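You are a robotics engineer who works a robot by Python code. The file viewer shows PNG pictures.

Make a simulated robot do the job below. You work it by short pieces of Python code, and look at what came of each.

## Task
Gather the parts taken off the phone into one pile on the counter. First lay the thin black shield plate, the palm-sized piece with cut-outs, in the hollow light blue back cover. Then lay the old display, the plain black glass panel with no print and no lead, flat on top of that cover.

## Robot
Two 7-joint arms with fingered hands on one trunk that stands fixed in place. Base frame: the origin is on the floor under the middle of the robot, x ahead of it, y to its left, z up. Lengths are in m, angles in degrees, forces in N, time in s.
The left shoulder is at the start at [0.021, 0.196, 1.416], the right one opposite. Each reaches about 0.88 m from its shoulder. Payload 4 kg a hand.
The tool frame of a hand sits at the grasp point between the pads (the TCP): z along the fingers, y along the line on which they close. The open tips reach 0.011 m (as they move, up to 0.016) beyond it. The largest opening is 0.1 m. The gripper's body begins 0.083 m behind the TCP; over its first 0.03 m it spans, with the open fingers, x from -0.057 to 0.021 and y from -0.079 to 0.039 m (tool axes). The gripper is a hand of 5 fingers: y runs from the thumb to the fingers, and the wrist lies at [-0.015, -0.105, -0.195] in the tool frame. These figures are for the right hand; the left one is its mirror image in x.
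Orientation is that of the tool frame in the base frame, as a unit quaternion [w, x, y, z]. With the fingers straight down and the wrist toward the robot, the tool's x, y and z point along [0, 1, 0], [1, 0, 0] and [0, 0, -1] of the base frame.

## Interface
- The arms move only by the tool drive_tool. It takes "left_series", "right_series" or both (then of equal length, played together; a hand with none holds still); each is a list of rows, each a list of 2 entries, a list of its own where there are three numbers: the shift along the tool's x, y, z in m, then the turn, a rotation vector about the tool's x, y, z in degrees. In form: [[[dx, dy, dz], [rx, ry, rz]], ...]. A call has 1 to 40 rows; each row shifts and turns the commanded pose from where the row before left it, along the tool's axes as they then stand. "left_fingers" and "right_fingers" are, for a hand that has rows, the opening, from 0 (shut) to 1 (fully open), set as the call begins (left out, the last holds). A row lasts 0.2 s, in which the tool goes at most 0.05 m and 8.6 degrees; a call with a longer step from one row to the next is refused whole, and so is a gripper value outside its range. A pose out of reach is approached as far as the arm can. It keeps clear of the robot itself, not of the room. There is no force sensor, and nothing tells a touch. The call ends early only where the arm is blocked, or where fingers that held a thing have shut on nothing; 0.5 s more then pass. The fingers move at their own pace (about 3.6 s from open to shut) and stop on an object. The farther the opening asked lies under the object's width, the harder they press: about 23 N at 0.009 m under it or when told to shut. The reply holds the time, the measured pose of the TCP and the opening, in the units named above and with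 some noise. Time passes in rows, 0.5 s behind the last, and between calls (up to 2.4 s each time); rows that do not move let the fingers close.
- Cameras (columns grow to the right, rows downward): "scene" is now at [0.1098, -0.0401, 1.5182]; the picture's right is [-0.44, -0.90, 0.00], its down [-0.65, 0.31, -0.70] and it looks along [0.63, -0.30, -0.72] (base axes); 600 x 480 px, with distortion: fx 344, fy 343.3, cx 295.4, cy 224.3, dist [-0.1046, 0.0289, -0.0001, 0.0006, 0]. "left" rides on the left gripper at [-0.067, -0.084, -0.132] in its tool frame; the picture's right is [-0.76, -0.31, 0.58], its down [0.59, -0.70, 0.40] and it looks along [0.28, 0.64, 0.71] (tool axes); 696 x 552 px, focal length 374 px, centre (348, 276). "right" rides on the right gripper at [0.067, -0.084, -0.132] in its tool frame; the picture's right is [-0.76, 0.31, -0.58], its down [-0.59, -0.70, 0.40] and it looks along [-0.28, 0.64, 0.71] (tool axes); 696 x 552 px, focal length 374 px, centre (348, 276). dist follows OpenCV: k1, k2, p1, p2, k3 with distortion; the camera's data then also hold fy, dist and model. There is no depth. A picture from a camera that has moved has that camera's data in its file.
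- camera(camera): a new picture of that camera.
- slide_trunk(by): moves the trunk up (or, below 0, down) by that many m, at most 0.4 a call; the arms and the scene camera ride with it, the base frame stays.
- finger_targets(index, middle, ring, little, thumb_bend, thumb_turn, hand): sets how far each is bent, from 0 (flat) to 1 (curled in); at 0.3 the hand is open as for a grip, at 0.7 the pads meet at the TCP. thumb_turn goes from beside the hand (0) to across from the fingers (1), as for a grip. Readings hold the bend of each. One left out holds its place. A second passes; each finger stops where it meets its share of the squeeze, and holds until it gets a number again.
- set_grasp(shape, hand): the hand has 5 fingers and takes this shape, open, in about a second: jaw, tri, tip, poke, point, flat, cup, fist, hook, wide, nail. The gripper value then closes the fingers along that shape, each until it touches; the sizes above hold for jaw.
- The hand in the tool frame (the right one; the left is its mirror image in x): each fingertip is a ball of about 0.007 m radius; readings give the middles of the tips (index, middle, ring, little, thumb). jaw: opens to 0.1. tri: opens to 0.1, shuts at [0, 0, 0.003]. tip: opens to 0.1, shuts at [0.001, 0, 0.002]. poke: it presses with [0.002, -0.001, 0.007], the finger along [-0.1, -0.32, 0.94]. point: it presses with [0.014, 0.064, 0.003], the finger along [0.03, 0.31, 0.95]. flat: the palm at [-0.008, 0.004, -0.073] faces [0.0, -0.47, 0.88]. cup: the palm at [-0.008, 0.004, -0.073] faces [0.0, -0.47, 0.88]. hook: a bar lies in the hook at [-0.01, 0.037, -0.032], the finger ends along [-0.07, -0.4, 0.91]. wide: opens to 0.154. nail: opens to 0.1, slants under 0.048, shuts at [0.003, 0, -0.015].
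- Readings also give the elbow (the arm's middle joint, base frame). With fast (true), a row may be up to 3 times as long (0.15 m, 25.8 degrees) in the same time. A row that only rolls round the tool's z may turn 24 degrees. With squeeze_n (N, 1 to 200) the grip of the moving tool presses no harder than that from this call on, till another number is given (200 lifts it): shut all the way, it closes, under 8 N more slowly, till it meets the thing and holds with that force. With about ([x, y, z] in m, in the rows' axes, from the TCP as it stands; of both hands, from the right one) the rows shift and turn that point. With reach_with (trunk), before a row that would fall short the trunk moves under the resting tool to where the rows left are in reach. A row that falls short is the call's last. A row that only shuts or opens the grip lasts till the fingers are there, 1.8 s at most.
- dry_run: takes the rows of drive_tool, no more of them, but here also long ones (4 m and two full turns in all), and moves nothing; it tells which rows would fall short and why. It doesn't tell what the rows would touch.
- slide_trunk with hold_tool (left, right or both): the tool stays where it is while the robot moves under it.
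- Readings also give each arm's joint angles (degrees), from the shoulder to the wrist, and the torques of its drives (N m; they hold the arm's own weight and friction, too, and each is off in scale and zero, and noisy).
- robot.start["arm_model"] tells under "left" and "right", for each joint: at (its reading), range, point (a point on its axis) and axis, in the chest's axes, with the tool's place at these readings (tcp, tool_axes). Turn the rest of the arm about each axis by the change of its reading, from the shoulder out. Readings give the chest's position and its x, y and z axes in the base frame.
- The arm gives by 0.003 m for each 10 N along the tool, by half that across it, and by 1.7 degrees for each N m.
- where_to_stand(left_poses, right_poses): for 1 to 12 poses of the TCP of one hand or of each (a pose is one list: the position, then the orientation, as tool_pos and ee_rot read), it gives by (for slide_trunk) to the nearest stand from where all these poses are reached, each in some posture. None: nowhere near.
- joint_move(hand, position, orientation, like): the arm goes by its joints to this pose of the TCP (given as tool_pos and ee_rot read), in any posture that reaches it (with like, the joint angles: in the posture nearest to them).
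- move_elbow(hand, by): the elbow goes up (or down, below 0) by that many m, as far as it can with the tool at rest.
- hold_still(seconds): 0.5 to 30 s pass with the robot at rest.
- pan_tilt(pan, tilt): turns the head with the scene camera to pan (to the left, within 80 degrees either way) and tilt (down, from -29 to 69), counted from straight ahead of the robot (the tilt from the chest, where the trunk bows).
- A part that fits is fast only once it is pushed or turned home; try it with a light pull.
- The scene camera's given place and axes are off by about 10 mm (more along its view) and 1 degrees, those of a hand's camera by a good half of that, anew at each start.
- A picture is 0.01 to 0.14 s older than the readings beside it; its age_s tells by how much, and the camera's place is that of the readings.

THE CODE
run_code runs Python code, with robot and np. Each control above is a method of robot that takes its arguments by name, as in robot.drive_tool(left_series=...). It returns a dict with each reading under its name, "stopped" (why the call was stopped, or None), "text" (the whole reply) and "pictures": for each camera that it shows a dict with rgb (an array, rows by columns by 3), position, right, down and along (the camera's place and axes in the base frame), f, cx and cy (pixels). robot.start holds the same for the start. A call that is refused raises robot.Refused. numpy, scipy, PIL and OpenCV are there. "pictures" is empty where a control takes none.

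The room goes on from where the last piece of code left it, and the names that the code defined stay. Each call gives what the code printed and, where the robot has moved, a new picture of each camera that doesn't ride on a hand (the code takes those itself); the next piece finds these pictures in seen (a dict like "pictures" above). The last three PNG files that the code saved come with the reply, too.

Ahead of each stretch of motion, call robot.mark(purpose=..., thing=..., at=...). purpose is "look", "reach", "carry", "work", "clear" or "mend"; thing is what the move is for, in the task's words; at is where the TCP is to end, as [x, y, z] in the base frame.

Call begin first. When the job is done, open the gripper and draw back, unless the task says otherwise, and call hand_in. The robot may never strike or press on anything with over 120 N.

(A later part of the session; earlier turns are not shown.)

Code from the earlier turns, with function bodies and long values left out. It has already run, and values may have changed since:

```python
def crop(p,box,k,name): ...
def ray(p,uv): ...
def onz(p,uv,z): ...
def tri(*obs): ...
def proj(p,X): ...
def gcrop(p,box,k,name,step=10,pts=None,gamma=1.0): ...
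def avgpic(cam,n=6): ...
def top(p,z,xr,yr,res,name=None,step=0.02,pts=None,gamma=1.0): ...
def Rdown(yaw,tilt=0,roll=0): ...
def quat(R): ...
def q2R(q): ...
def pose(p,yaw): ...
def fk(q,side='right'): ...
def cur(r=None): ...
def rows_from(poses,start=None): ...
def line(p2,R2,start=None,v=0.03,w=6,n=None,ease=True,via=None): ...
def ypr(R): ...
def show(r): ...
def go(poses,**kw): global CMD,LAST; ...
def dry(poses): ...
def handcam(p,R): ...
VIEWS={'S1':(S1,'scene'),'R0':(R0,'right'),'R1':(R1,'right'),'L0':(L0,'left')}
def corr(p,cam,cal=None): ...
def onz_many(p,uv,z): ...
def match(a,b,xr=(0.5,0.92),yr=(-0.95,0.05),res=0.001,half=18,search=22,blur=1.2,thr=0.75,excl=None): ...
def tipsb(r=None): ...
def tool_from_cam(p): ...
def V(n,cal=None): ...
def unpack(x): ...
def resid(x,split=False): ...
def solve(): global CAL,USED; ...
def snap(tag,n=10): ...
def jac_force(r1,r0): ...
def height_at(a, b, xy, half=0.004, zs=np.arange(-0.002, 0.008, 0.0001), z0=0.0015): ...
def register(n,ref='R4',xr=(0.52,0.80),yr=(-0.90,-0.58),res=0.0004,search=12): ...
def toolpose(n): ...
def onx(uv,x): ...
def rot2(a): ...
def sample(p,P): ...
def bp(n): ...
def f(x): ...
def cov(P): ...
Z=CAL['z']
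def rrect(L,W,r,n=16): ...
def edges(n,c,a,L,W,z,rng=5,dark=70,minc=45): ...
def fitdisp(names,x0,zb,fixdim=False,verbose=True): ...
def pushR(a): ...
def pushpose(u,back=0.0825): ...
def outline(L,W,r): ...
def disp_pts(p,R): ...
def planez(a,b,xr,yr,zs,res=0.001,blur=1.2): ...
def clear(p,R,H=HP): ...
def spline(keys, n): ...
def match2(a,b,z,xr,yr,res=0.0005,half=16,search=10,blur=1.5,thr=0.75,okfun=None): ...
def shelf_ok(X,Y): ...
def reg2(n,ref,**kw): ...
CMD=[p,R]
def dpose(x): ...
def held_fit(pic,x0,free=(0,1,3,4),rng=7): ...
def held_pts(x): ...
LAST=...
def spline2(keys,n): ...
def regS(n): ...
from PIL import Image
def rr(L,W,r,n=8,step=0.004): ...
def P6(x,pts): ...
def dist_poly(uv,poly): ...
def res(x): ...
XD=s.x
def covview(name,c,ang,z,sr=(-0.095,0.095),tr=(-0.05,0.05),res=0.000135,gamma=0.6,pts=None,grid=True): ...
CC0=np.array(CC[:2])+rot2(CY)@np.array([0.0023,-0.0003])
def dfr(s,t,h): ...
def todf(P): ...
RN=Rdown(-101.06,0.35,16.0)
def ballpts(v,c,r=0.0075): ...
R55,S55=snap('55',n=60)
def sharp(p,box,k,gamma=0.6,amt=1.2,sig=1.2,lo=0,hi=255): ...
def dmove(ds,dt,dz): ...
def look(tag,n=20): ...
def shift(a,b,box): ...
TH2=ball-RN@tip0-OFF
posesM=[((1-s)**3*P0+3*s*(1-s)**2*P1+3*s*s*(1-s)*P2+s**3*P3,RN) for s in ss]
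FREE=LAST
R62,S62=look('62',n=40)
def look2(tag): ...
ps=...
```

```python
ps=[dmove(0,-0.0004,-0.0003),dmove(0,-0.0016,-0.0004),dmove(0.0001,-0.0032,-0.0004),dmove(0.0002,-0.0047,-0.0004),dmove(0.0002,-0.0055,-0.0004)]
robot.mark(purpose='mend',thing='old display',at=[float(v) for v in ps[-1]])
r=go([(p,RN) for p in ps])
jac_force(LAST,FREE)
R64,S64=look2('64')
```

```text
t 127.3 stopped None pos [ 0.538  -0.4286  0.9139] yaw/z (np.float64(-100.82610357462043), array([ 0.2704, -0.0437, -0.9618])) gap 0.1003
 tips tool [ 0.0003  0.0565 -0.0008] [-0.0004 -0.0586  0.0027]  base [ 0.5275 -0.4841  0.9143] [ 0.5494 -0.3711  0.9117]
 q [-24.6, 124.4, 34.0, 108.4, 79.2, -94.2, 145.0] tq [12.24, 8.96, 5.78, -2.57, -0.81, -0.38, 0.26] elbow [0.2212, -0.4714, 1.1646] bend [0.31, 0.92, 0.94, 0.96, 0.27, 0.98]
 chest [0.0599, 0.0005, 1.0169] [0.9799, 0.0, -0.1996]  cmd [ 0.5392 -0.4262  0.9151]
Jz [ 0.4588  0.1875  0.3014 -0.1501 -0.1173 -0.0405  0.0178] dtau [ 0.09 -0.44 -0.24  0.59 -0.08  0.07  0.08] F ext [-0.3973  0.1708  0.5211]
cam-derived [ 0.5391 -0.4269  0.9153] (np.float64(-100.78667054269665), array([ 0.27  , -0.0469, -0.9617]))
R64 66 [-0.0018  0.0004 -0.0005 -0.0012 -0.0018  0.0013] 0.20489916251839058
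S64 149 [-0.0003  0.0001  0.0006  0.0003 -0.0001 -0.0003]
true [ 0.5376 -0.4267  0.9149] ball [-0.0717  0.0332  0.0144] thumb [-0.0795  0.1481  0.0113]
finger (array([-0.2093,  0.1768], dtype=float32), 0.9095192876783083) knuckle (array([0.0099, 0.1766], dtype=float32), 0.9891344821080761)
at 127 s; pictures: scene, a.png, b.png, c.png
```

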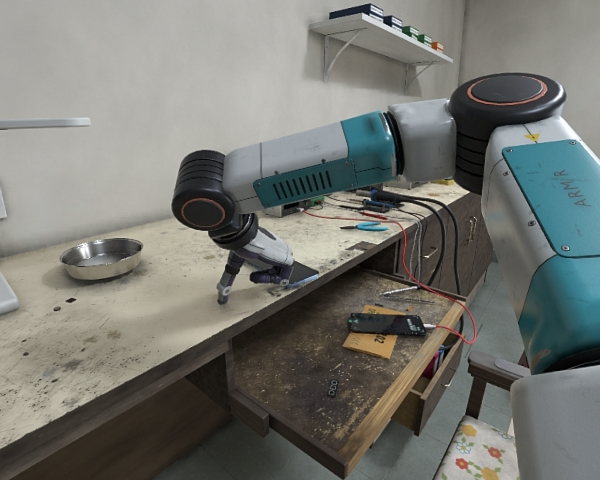

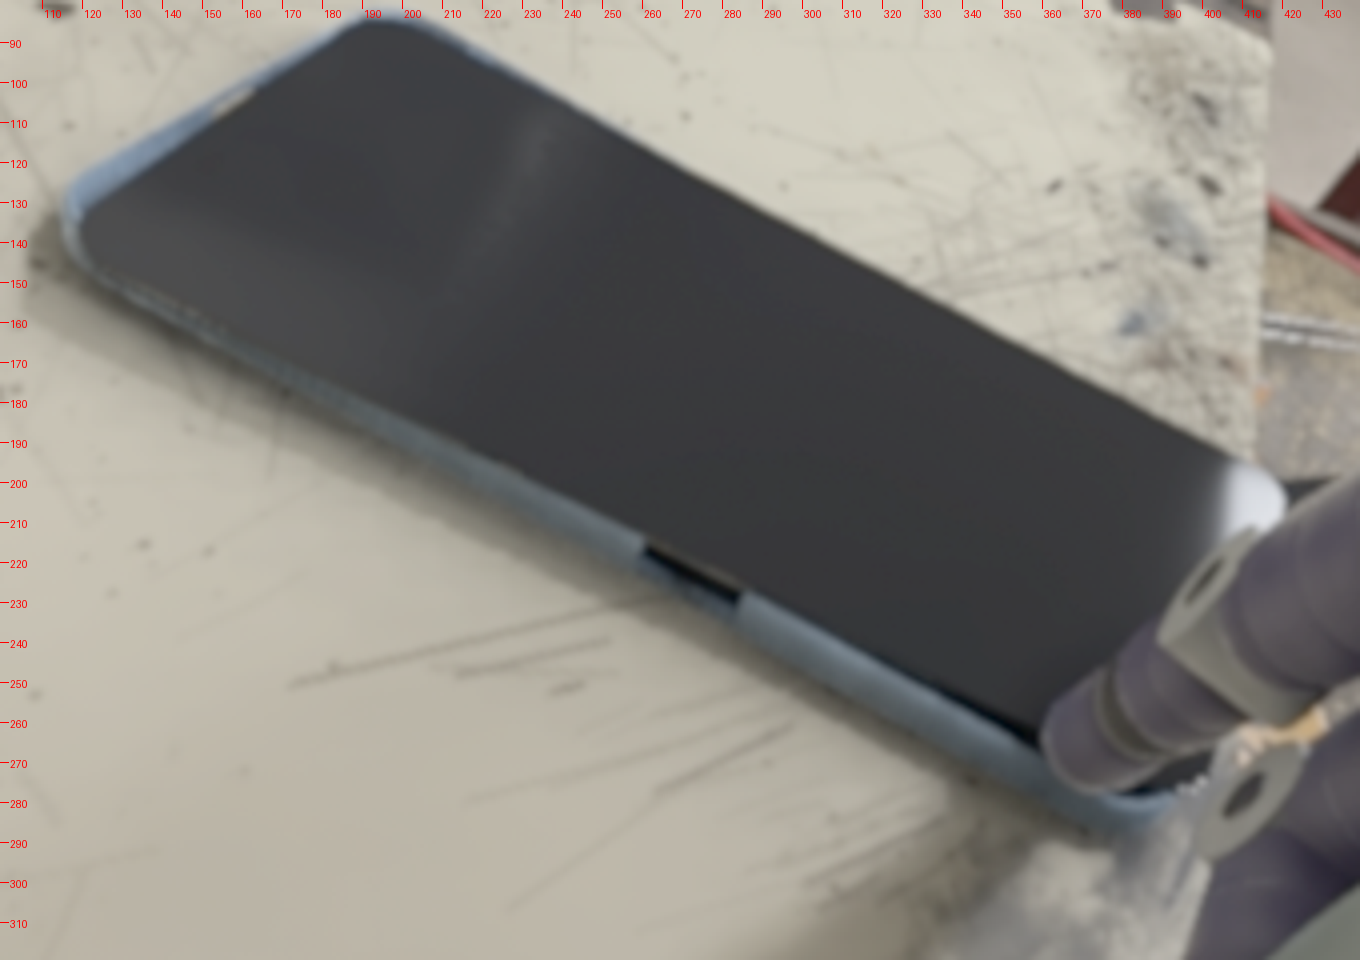

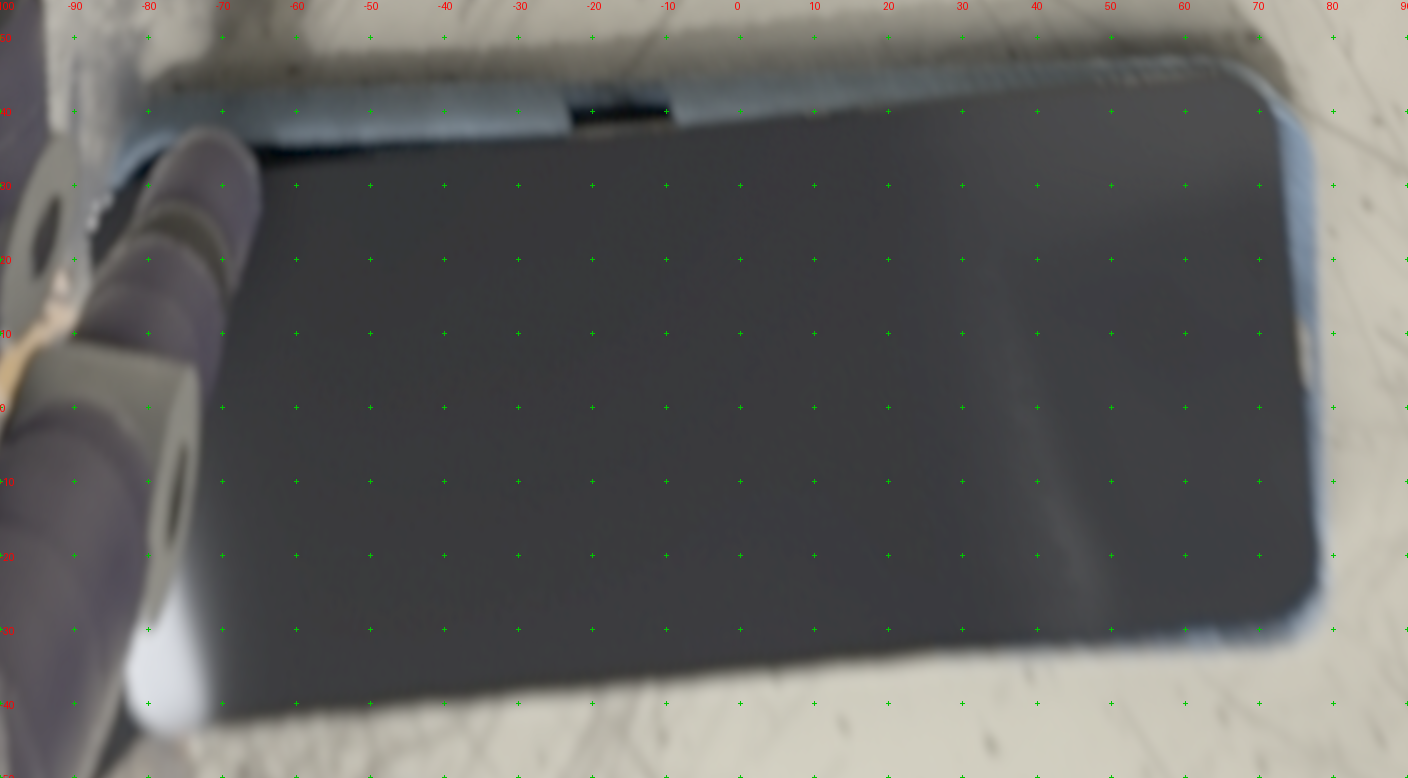

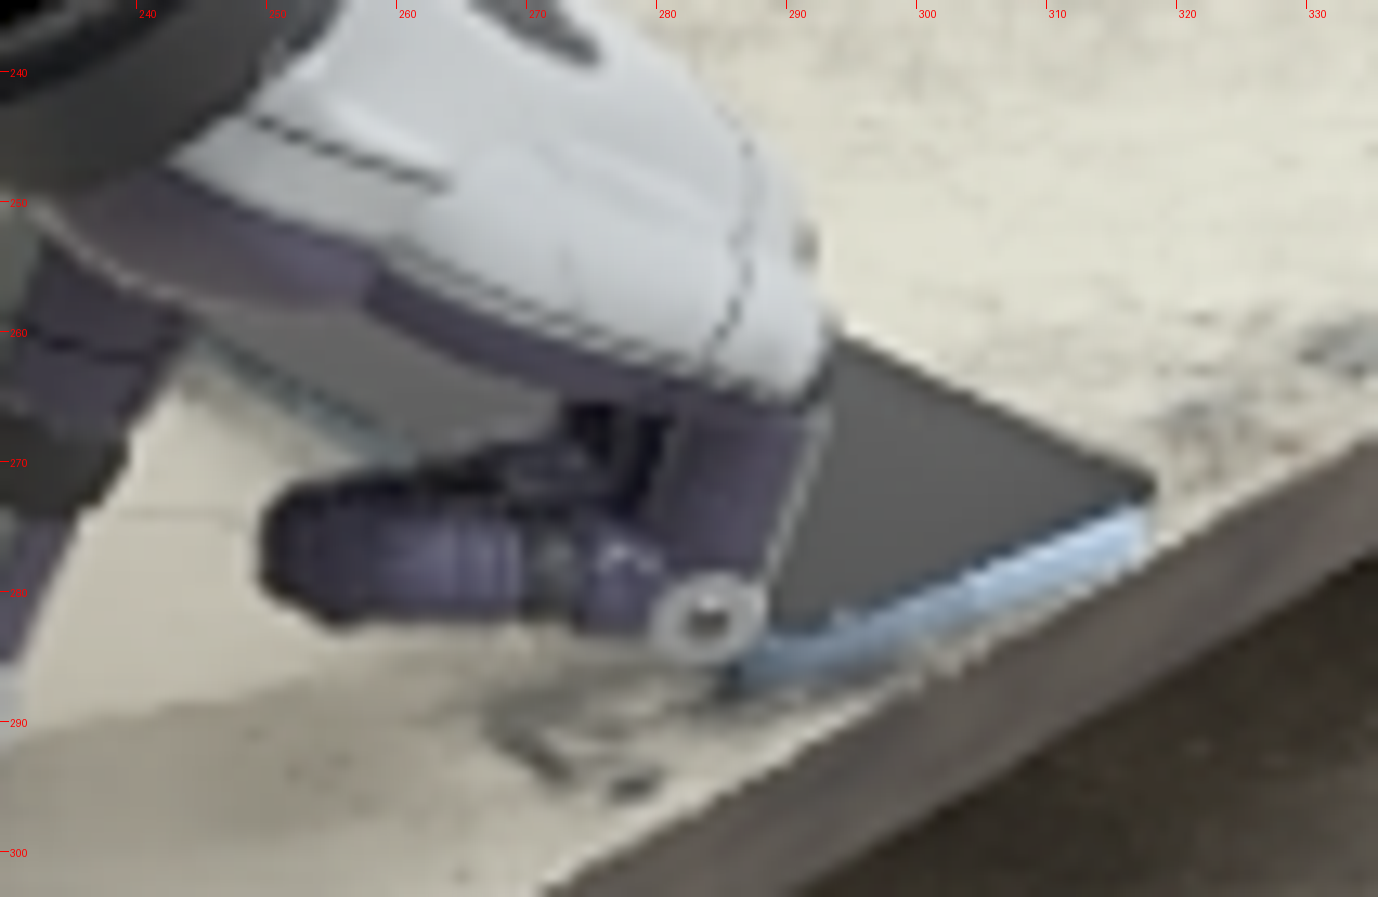

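```python
a=CMD[0].copy(); PE=np.array([0.485,-0.43,1.015]); c=a+np.array([0,0.001,0.07])
ss=[0.5-0.5*np.cos(np.pi*k/8) for k in range(1,9)]
posesE=[((1-s)**2*a+2*s*(1-s)*c+s*s*PE,RN) for s in ss]
robot.mark(purpose='clear',thing='old display',at=[float(v) for v in PE])
r=go(posesE)
R65,S65=look('65',n=40)
Image.fromarray((255*(np.clip(R65['rgb'],0,255)/255)**0.75).astype(np.uint8)).resize((1392,1104),Image.LANCZOS).save('a.png')
covview('R65',XD[:2],XD[3],Z+0.0077,sr=(-0.10,0.09),tr=(-0.05,0.055)).save('b.png')
gcrop(S65,(232,240,326,294),15,'c.png',gamma=0.7)
```

```text
t 129.2 stopped None pos [ 0.485  -0.4297  1.0143] yaw/z (np.float64(-100.80831430581993), array([ 0.2725, -0.0419, -0.9612])) gap 0.1003
 tips tool [ 0.0003  0.0565 -0.0008] [-0.0004 -0.0586  0.0027]  base [ 0.4745 -0.4852  1.0146] [ 0.4963 -0.3722  1.0122]
 q [-2.3, 125.7, 25.9, 112.1, 88.8, -100.3, 137.5] tq [9.12, 11.75, 5.82, -3.87, -0.74, -0.4, 0.18] elbow [0.1571, -0.4654, 1.2125] bend [0.31, 0.92, 0.94, 0.96, 0.27, 0.98]
 chest [0.0595, -0.0001, 1.016] [0.9796, 0.0, -0.2007]  cmd [ 0.485 -0.43   1.015]
cam-derived [ 0.4849 -0.4297  1.0149] (np.float64(-100.67025925066356), array([ 0.2706, -0.0457, -0.9616]))
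R65 107 [-0.0016 -0.0002 -0.0007 -0.0007 -0.0015 -0.0002] 0.1119300926050637
S65 113 [-0.0003  0.0003  0.0005  0.     -0.0003 -0.0006]
true [ 0.4835 -0.4299  1.0143] ball [-0.1232  0.0164  0.1137] thumb [-0.1311  0.1312  0.1108]
at 129 s; pictures: scene, a.png, b.png, c.png
```

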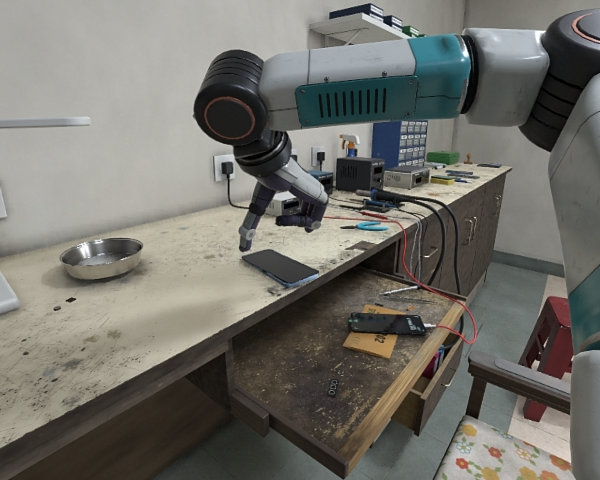

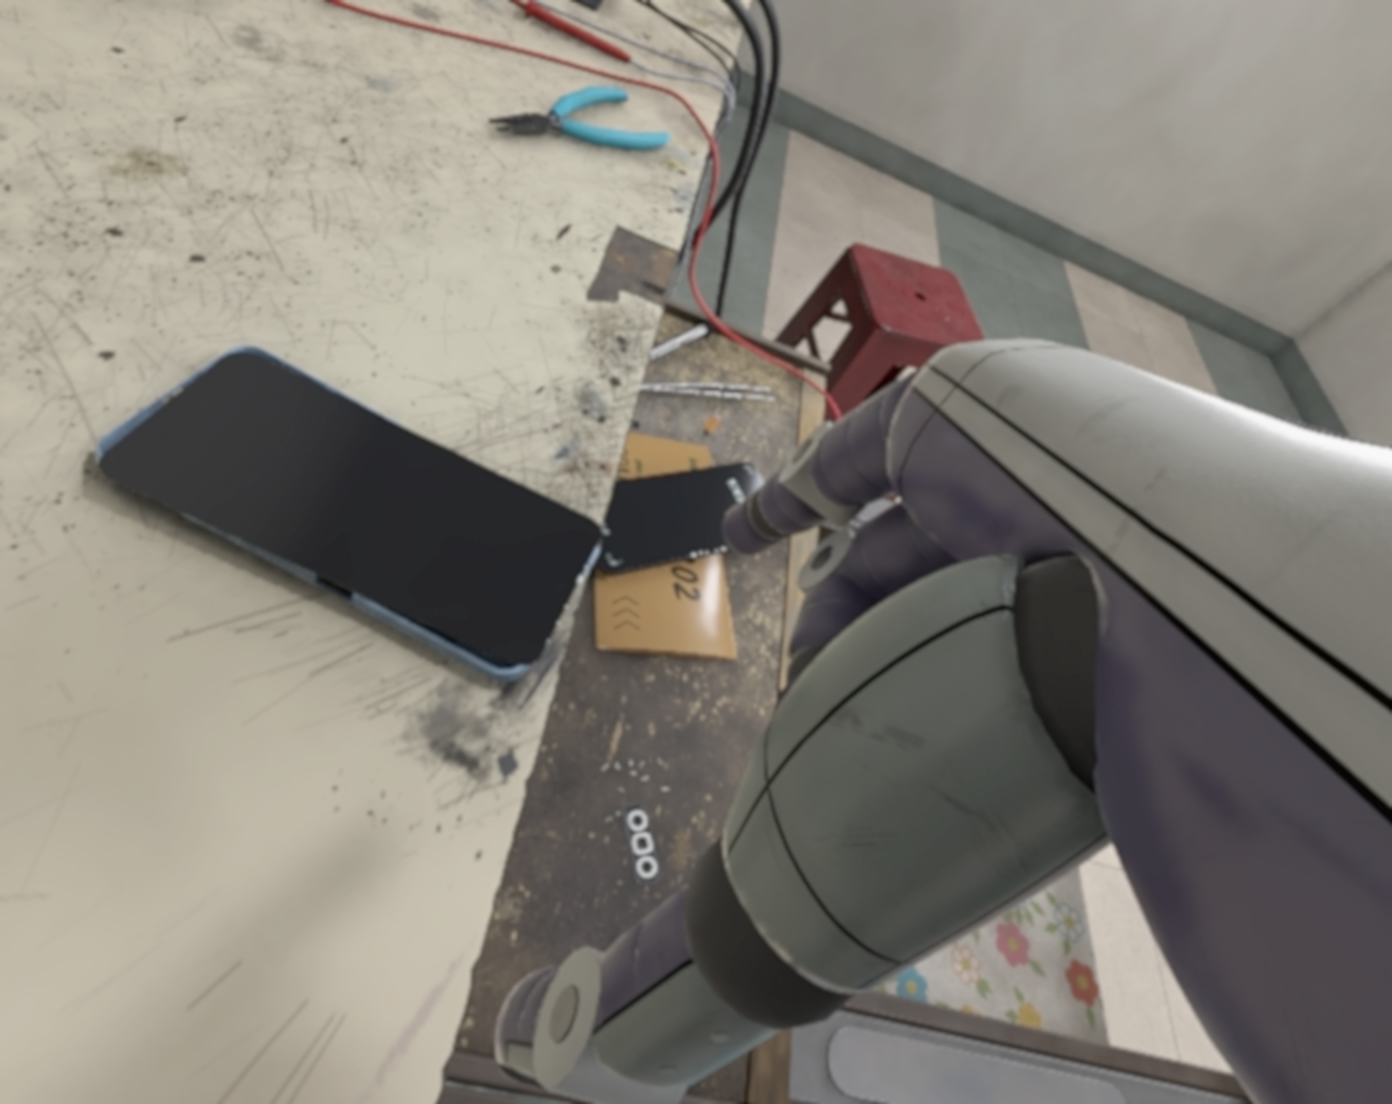

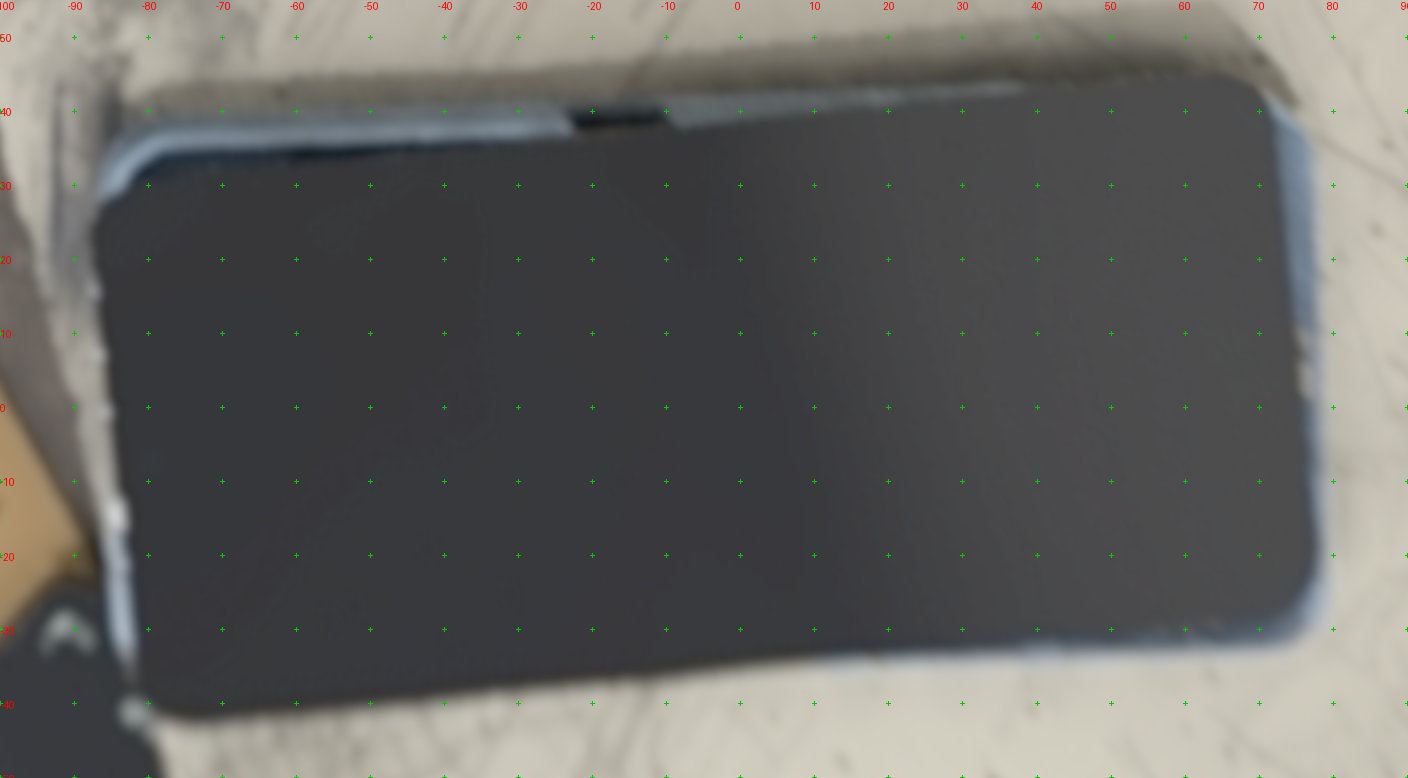

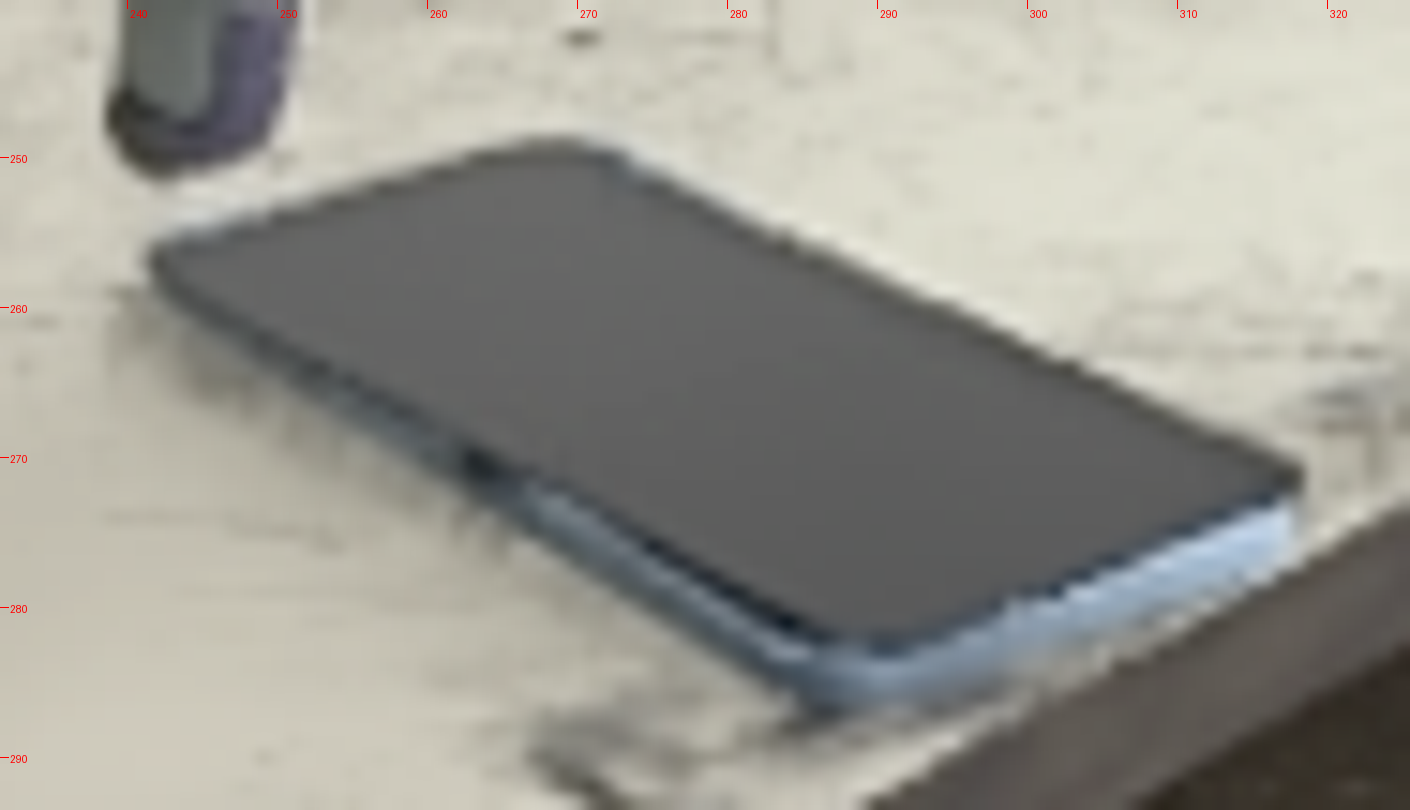

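```python
c=dfr(-0.0043,0.0015,0)
XF=np.array([c[0],c[1],0.0092,XD[3]+5.3,0,0])
DP2,_,_=rr(0.16,0.0735,0.009)
gcrop(S65,(232,240,326,294),15,'c.png',gamma=0.7,pts=proj(V('S65'),P6(XF,DP2)))
gcrop(R65,(35,160,315,350),5,'b.png',gamma=0.6,pts=proj(V('R65'),P6(XF,DP2)))
cc=dfr(-0.0042,0.0019,0)
print('cover moved',np.linalg.norm(cc[:2]-CC0))
sv=[k for k in VIEWS if k.startswith('S') and np.linalg.norm(np.array(V(k)['along'])-np.array(V('S65')['along']))<0.02 and np.linalg.norm(np.array(V(k)['position'])-np.array(V('S65')['position']))<0.02]
print(sv[:5])
A=Image.fromarray(V(sv[0])['rgb'].astype(np.uint8)).crop((0,130,540,440)).resize((1350,775),Image.LANCZOS); B=Image.fromarray(S65['rgb'].astype(np.uint8)).crop((0,130,540,440)).resize((1350,775),Image.LANCZOS)
W=Image.new('RGB',(1350,1550)); W.paste(A,(0,0)); W.paste(B,(0,775)); W.save('a.png')
```

```text
cover moved 0.005330470801260554
['S3', 'S4', 'S5', 'S6', 'S7']
at 129 s; pictures: c.png, b.png, a.png
```

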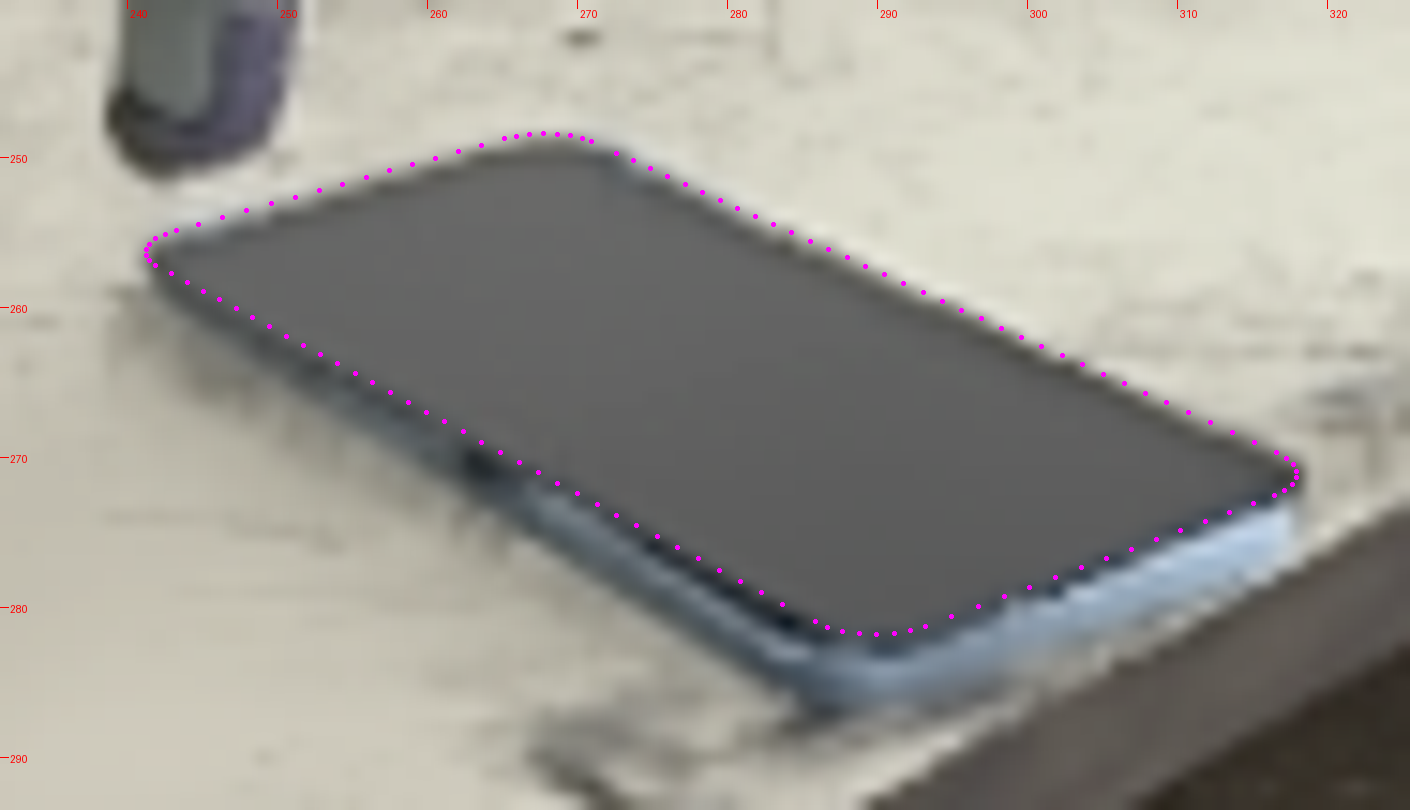

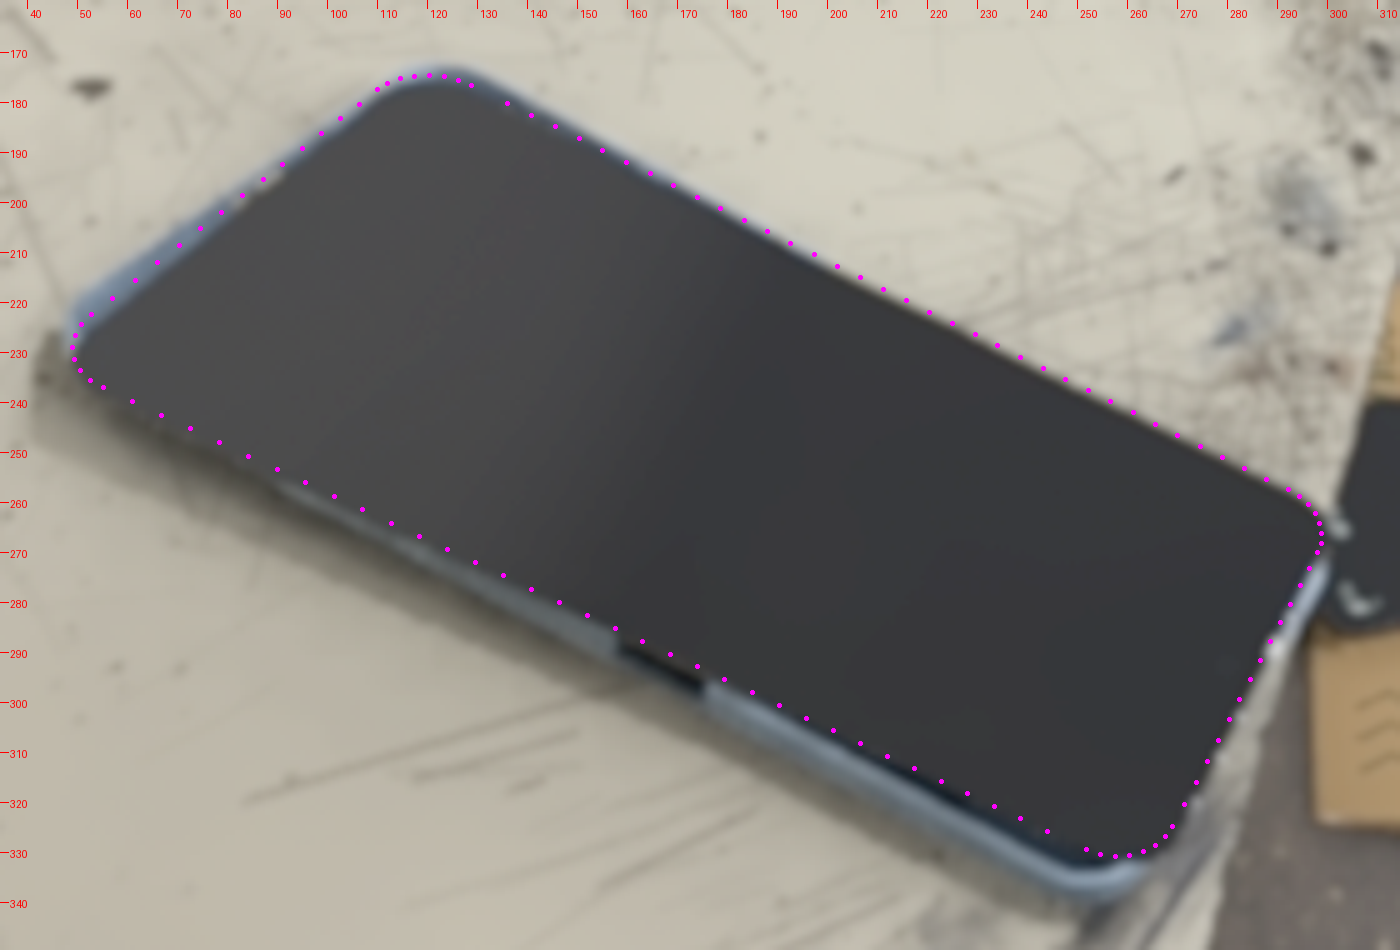

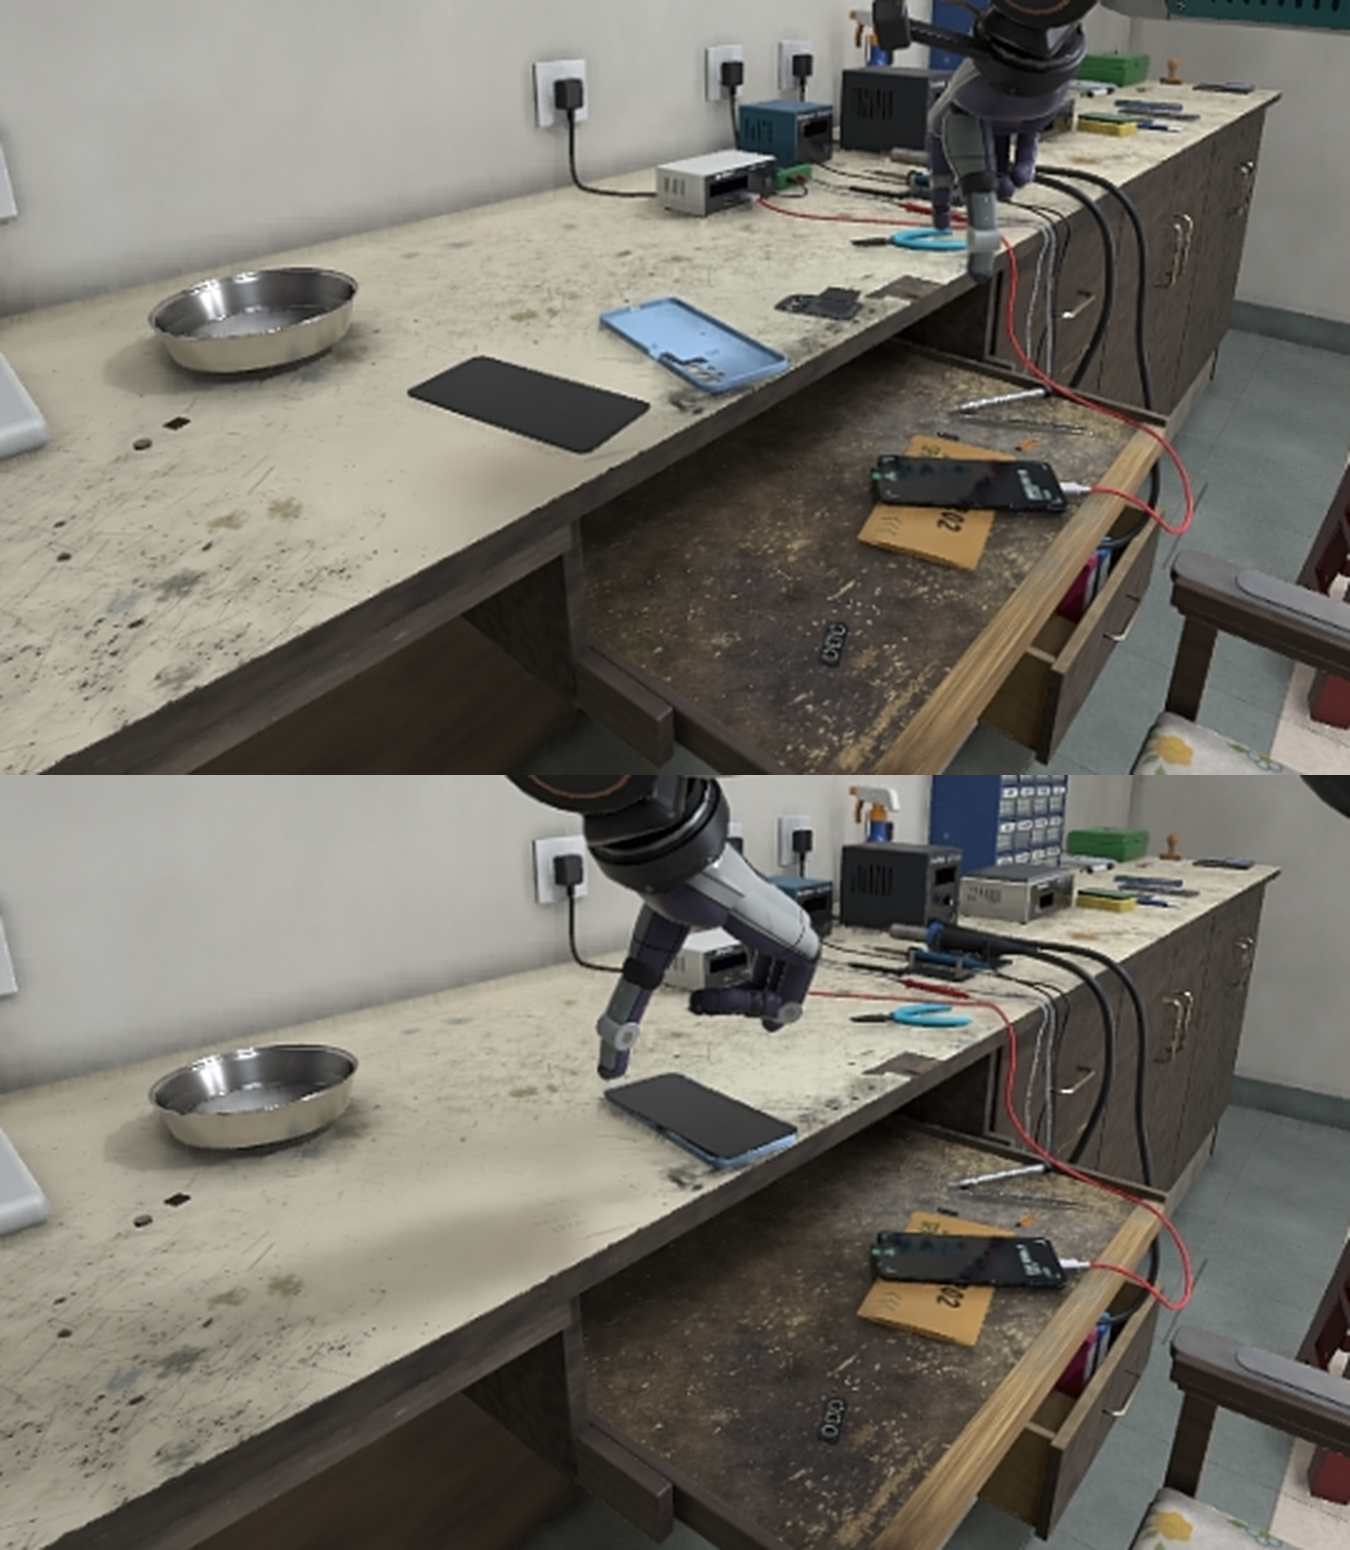

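Request:
hand_in()

```text
Handed in.
```

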